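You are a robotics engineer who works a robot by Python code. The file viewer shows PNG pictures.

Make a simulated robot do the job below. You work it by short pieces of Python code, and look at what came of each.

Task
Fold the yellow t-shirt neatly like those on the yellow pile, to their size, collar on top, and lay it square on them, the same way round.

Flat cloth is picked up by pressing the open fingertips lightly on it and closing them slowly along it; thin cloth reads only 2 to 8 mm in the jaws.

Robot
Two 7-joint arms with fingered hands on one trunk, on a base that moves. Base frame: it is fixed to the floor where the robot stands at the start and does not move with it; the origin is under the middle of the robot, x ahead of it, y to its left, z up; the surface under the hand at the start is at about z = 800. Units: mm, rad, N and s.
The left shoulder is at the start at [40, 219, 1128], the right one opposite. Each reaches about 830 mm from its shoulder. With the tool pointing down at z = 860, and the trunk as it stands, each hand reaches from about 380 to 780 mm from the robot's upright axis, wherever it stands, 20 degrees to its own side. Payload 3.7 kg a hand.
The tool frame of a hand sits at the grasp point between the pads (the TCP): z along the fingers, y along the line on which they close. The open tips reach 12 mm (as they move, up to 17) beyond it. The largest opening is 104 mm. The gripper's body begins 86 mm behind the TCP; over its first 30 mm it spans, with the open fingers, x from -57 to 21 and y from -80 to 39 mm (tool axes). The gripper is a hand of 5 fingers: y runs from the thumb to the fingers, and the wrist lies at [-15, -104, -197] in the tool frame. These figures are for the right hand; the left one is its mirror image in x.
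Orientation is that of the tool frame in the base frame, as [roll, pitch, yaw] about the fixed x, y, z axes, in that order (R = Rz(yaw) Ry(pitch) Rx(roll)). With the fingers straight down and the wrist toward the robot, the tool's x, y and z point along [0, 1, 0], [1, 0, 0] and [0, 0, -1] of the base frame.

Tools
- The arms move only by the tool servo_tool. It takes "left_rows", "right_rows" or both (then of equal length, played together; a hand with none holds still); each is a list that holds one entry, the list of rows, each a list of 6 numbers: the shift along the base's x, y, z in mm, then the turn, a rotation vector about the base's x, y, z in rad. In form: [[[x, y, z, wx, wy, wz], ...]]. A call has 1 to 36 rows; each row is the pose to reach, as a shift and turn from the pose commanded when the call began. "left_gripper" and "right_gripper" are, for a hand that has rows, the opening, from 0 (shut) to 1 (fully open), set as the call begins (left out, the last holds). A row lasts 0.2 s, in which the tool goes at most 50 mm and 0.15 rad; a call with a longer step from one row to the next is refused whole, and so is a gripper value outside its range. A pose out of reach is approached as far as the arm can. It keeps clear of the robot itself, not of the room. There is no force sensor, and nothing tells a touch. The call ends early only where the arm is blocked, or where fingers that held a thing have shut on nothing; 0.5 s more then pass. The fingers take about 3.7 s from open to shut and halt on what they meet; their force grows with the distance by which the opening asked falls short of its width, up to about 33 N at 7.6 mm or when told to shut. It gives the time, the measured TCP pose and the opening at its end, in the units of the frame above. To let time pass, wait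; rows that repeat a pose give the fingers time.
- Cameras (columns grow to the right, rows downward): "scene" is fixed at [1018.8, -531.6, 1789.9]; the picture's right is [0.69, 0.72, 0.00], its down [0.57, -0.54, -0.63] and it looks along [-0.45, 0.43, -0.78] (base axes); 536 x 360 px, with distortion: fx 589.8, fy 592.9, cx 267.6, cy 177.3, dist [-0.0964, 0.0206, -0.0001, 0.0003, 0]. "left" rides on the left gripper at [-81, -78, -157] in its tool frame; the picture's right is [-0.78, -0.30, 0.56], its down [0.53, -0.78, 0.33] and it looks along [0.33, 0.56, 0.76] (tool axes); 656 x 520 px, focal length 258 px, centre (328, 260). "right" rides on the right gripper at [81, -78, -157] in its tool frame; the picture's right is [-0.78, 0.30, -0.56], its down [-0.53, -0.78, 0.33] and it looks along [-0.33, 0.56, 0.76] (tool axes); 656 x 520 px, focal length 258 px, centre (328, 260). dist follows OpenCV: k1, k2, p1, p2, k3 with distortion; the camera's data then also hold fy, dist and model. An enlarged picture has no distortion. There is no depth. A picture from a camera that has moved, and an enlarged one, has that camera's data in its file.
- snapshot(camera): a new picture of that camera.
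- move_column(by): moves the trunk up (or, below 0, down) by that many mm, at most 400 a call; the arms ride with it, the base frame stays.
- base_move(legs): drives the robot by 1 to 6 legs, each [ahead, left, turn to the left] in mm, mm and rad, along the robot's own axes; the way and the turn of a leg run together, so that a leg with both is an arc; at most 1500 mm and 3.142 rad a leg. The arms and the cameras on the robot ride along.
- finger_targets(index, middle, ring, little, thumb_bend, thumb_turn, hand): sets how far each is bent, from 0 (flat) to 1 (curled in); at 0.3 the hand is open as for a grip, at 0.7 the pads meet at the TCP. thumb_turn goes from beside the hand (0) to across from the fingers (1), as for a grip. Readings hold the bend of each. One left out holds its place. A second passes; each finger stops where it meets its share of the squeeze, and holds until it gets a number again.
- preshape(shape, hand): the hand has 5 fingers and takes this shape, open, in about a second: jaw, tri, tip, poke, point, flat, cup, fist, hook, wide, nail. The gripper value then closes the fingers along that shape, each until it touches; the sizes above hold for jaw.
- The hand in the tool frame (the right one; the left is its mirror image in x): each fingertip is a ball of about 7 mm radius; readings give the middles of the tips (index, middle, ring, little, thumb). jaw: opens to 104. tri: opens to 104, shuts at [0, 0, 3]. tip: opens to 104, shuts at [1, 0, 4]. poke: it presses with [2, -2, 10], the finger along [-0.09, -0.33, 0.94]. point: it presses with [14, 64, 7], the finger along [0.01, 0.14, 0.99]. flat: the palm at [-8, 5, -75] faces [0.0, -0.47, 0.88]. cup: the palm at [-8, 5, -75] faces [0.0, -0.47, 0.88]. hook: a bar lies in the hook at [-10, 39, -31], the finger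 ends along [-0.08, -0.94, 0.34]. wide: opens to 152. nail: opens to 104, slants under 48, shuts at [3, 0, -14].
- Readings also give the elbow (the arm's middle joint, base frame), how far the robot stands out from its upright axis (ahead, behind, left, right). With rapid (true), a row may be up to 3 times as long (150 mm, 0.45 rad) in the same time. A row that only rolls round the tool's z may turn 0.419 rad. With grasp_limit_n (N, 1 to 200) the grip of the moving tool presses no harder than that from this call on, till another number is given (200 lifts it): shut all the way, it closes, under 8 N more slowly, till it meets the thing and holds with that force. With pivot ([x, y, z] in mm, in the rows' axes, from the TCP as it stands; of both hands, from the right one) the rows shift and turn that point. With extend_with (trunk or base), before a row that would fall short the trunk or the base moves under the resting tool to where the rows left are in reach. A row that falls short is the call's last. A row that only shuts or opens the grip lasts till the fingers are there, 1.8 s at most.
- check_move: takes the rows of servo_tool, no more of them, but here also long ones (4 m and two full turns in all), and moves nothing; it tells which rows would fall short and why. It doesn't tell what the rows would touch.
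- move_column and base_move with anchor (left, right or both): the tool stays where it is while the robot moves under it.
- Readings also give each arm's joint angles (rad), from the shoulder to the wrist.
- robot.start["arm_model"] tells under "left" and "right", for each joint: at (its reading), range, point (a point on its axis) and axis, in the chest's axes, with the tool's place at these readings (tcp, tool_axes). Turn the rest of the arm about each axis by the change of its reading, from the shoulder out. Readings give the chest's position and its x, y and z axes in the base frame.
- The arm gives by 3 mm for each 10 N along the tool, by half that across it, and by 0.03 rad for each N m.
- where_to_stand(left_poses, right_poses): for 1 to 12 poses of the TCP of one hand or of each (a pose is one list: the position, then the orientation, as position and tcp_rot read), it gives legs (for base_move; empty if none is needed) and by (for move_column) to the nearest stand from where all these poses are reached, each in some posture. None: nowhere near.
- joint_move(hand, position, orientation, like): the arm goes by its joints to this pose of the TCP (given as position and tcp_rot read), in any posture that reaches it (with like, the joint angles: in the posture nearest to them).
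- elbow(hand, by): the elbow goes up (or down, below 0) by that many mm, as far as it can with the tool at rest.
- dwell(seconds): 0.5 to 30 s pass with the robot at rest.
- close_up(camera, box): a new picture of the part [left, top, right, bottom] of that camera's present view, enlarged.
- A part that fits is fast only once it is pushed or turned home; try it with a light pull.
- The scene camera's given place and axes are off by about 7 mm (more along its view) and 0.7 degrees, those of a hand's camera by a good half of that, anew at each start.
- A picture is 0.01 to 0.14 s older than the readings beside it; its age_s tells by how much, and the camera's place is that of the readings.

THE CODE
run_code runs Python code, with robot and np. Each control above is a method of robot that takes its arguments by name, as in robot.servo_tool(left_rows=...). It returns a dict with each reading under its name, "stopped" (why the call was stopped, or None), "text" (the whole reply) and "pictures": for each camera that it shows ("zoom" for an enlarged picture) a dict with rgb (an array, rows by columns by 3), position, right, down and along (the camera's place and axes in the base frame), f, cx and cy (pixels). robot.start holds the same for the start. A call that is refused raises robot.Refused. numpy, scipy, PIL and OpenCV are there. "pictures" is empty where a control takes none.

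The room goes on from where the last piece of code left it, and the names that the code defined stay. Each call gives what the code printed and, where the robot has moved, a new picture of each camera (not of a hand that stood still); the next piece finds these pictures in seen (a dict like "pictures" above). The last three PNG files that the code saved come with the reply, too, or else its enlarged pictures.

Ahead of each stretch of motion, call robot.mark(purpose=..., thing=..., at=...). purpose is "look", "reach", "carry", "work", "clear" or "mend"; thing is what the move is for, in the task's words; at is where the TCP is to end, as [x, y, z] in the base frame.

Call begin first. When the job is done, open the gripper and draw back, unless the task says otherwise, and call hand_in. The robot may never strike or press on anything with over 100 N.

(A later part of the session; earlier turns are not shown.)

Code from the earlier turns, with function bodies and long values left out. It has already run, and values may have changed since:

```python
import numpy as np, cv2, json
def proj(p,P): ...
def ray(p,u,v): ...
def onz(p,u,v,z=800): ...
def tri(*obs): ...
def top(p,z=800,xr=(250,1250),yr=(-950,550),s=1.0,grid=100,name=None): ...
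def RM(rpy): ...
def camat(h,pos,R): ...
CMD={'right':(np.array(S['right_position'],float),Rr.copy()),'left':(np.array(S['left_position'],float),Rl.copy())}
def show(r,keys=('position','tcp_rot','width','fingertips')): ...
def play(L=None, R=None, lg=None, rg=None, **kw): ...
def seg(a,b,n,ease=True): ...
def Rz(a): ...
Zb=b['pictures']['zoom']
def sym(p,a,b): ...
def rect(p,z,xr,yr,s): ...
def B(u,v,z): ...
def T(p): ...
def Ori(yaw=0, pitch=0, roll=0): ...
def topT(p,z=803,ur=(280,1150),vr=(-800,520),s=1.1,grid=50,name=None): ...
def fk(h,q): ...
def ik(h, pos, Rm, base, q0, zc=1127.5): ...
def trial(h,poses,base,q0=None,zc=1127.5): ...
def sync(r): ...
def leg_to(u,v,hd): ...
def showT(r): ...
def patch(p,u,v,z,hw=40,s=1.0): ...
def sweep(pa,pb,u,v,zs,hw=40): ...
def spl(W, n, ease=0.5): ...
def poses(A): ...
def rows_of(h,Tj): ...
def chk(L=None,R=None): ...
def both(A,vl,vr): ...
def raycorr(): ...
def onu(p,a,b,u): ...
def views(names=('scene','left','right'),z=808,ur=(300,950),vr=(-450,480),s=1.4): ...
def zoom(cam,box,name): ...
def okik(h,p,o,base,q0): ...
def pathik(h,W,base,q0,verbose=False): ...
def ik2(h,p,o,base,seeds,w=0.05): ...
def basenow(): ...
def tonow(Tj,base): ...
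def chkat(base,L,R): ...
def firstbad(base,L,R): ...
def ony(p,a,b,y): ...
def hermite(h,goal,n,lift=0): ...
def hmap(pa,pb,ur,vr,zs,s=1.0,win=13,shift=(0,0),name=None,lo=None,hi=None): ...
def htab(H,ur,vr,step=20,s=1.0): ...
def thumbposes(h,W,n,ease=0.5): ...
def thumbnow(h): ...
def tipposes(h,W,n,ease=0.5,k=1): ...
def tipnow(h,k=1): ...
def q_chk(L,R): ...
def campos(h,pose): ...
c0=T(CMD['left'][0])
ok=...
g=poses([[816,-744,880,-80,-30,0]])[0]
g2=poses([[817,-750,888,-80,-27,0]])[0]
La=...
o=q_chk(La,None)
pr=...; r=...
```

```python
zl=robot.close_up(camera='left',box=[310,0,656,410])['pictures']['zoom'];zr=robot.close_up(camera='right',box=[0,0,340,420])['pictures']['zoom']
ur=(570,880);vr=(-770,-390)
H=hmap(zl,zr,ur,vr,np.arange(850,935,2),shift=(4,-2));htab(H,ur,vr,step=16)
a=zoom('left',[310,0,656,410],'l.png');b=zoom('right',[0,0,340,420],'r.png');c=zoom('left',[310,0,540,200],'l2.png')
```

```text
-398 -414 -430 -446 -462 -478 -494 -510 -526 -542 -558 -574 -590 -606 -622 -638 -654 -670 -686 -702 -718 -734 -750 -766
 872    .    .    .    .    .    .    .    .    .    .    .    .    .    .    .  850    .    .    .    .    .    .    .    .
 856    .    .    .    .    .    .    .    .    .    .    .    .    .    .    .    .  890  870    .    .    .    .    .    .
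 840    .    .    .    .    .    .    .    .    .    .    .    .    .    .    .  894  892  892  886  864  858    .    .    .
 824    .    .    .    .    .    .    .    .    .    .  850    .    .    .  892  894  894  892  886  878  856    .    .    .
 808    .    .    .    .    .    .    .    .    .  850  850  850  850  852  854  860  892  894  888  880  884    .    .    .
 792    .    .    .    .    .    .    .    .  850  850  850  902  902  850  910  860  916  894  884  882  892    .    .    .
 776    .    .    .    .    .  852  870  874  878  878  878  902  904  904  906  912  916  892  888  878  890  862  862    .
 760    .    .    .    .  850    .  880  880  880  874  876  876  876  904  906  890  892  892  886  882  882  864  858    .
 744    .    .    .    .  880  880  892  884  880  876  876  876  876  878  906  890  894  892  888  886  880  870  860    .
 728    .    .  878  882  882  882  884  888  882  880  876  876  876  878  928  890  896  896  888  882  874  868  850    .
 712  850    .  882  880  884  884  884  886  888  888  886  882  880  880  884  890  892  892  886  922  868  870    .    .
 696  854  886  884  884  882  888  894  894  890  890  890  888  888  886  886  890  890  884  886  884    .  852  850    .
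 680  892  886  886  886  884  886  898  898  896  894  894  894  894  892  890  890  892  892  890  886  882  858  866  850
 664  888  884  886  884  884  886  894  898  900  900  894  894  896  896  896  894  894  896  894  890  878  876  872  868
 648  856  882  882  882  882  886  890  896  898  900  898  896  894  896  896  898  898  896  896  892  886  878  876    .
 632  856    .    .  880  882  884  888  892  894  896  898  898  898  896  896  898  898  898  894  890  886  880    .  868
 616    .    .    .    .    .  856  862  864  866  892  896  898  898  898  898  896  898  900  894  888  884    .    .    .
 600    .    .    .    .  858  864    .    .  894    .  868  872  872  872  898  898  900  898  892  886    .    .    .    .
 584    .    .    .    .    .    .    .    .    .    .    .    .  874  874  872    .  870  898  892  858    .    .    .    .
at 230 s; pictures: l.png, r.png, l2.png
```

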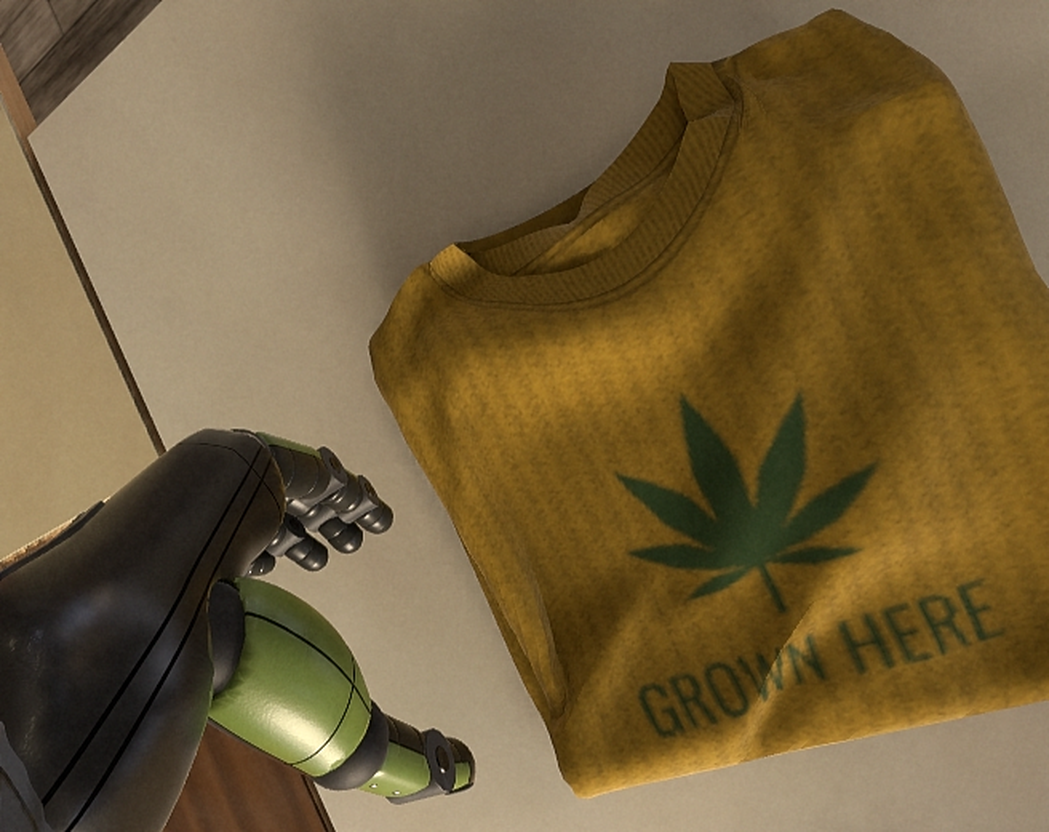

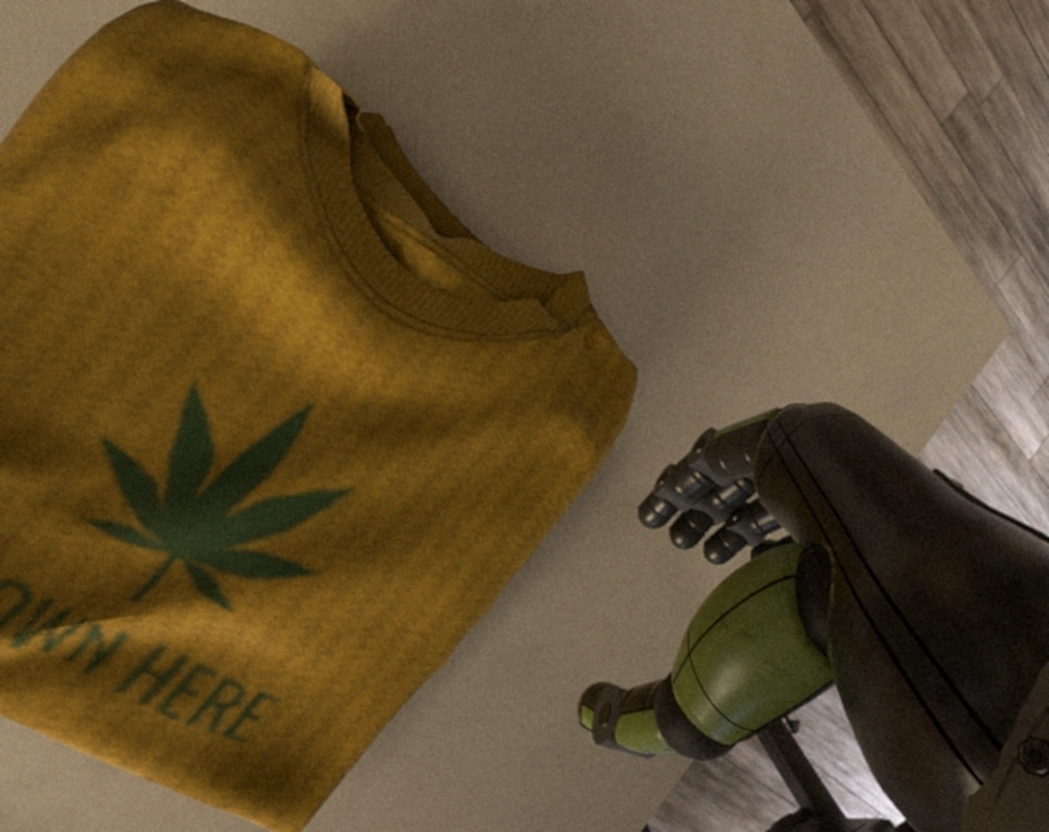

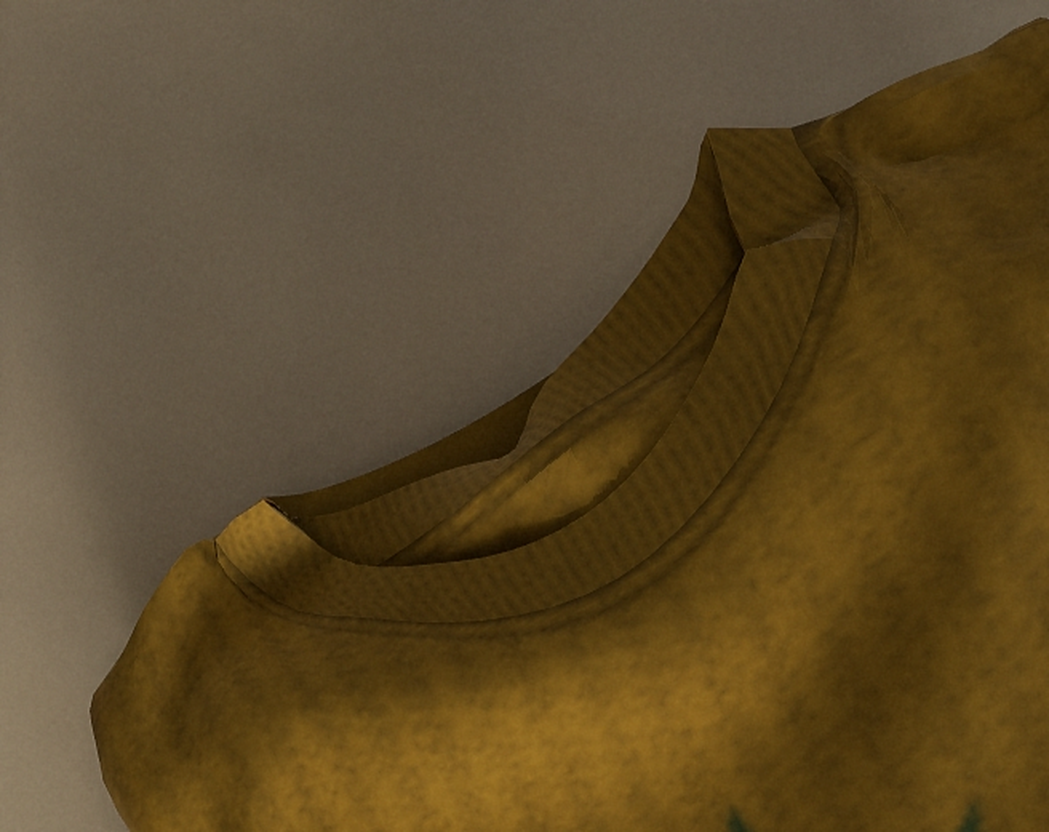

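```python
best=None
for gl_,gr_ in (([700,-330,1060,-60,-25,0],[500,-800,1060,-60,-20,0]),([720,-320,1060,-45,-20,0],[520,-820,1060,-45,-15,0])):
    L=seg(CMD['left'],poses([gl_])[0],10);R=seg(CMD['right'],poses([gr_])[0],10)
    o=q_chk(L,R);print(o)
    if o[0]: best=1;break
if best:
    robot.mark(purpose='clear',thing='yellow t-shirt',at=L[-1][0].tolist())
    r=play(L=L,R=R,lg=1.0,rg=1.0);showT(r)
    print(Zb['f'],Zb['cx'],Zb['cy'])
    a=zoom('left',[150,0,656,330],'l.png');s=zoom('scene',[0,300,120,360],'s.png')
```

```text
(True, 'every row is in reach left fingertips at the last pose, as now bent (base frame): [[639.0, -490.0, 1036.0], [655.0, -484.0, 1036.0], [671.0, -480.0, 1040.0], [688.0, -482.0, 1054.0], [614.0, -405.0, 1')
t 233.0 stopped None base [ 218.8 -534.7] -28.6
left [ 699.4 -328.8 1060.4] cmd [ 700. -330. 1060.] w 102.9 tips [[-6.3, 56.9, 1.9], [11.1, 58.2, 4.2], [27.4, 58.9, 0.3], [42.9, 56.3, -18.0], [-0.4, -59.9, 2.6]]
right [ 499.4 -801.1 1059.5] cmd [ 500. -800. 1060.] w 95.5 tips [[6.0, 58.4, 2.4], [-11.6, 58.8, 3.9], [-27.3, 60.2, 0.7], [-42.9, 57.3, -19.7], [0.1, -59.0, 1.2]]
2500.3 1168.3 -440.0
at 234 s; pictures: scene, right, left, l.png, s.png
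```

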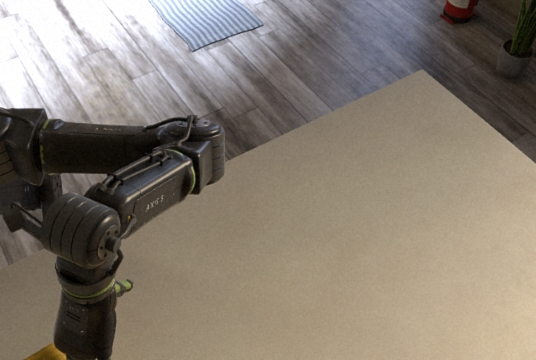

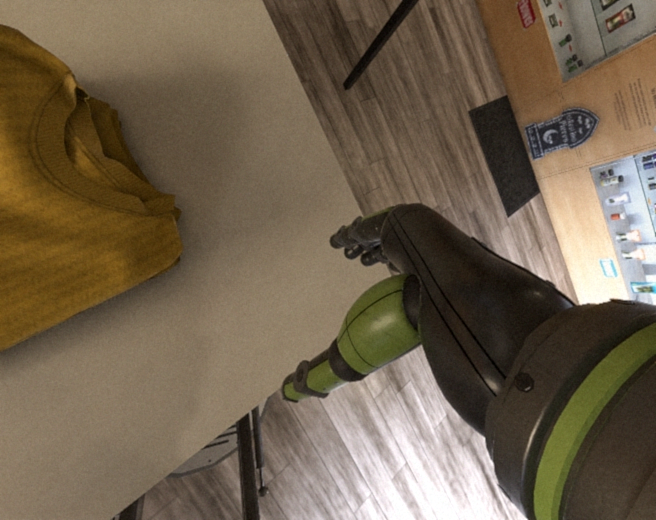

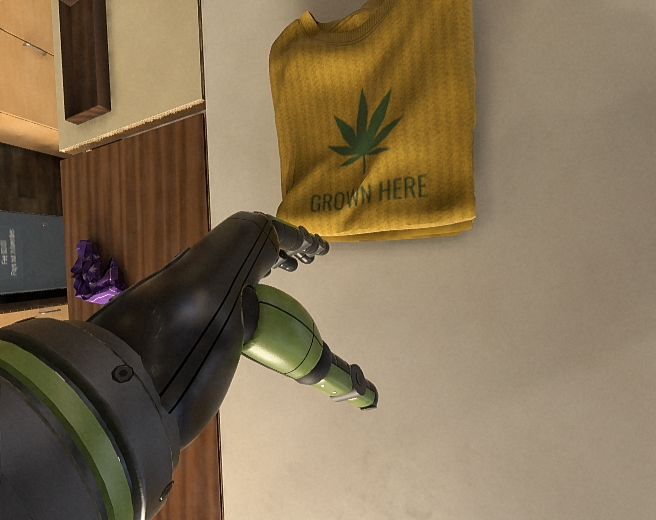

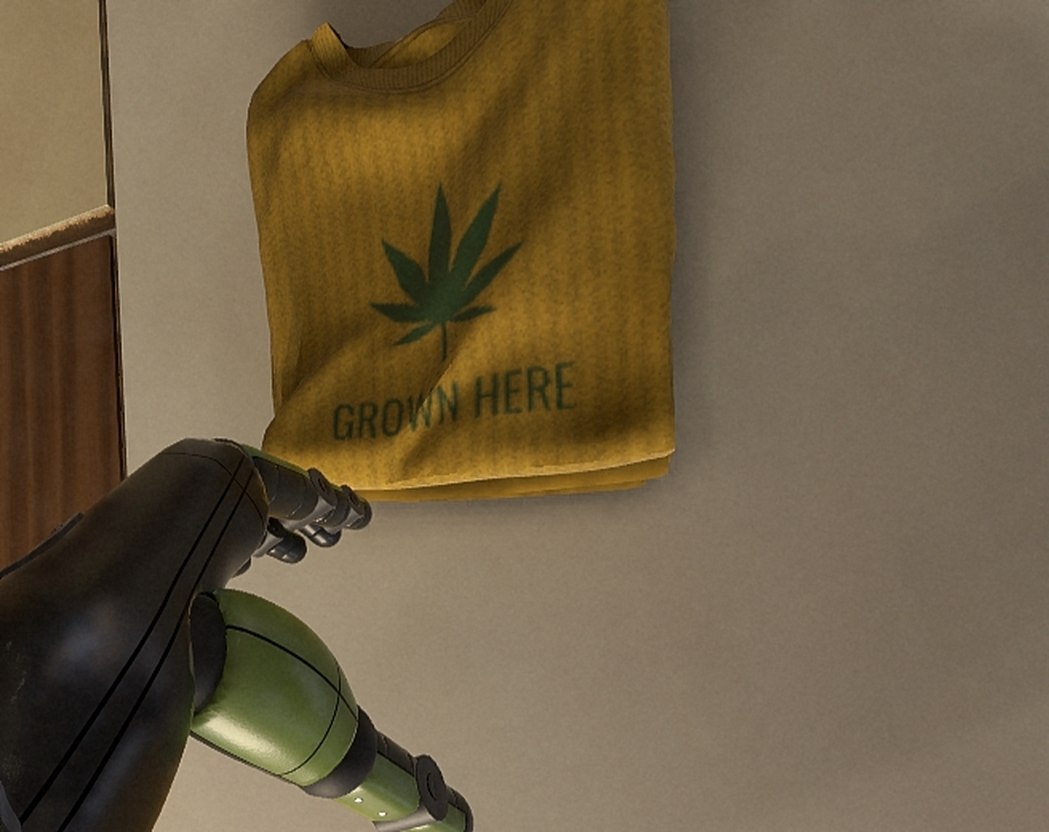

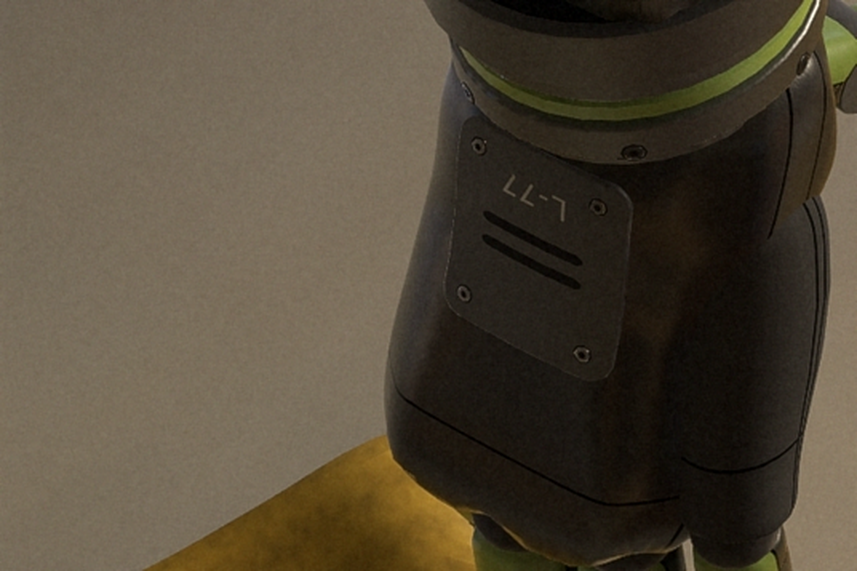

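```python
k=1/1.6
for nm,px,z in (('pile near fold corner',(668,470),850),('pile fold mid',(400,501),850),('shirt near fold corner',(674,452),878),('shirt fold mid',(400,487),878)):
    print(nm,T(onz(a,px[0]*k,px[1]*k,z)).round())
b=zoom('right',[0,10,240,360],'r.png')
pr=robot.snapshot(camera='right')['pictures']['right'];topT(pr,z=856,ur=(540,910),vr=(-800,-540),s=2,name='b.png');print(T(pr['position']))
```

```text
pile near fold corner [ 580. -397.  850.]
pile fold mid [ 760. -389.  850.]
shirt near fold corner [ 580. -405.  878.]
shirt fold mid [ 750. -397.  878.]
[ 559.05315833 -743.24678012 1233.9       ]
at 237 s; pictures: r.png, b.png
```

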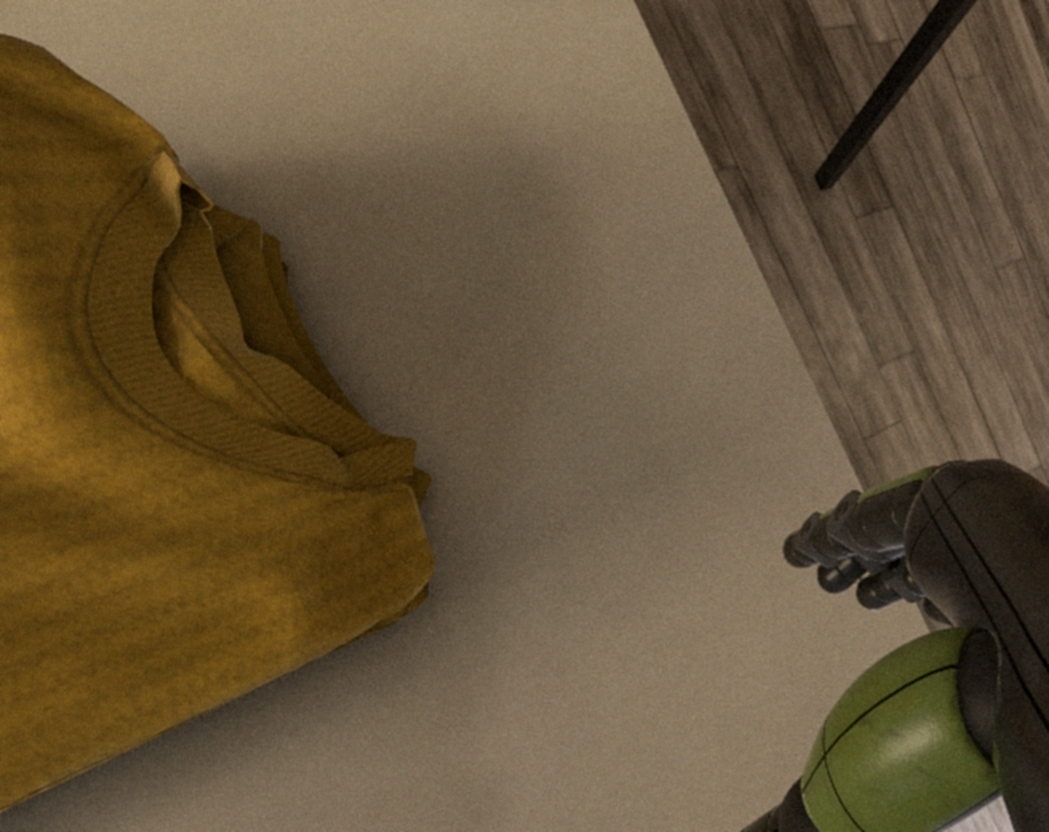

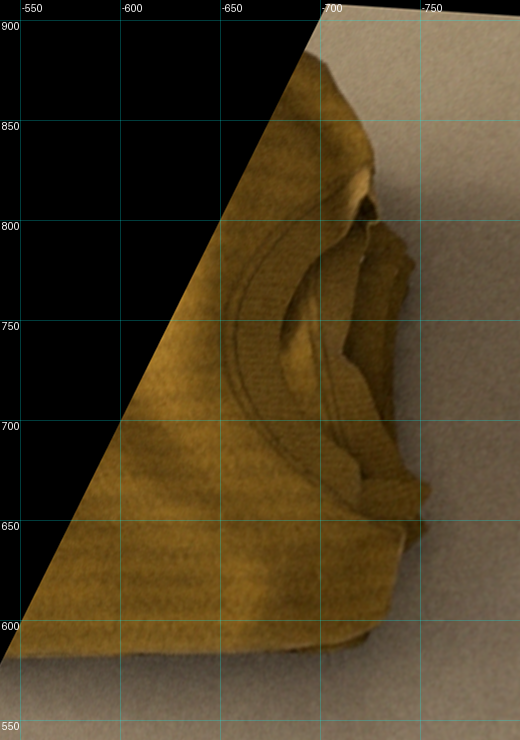

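Request:
hand_in()

```text
Handed in.
```

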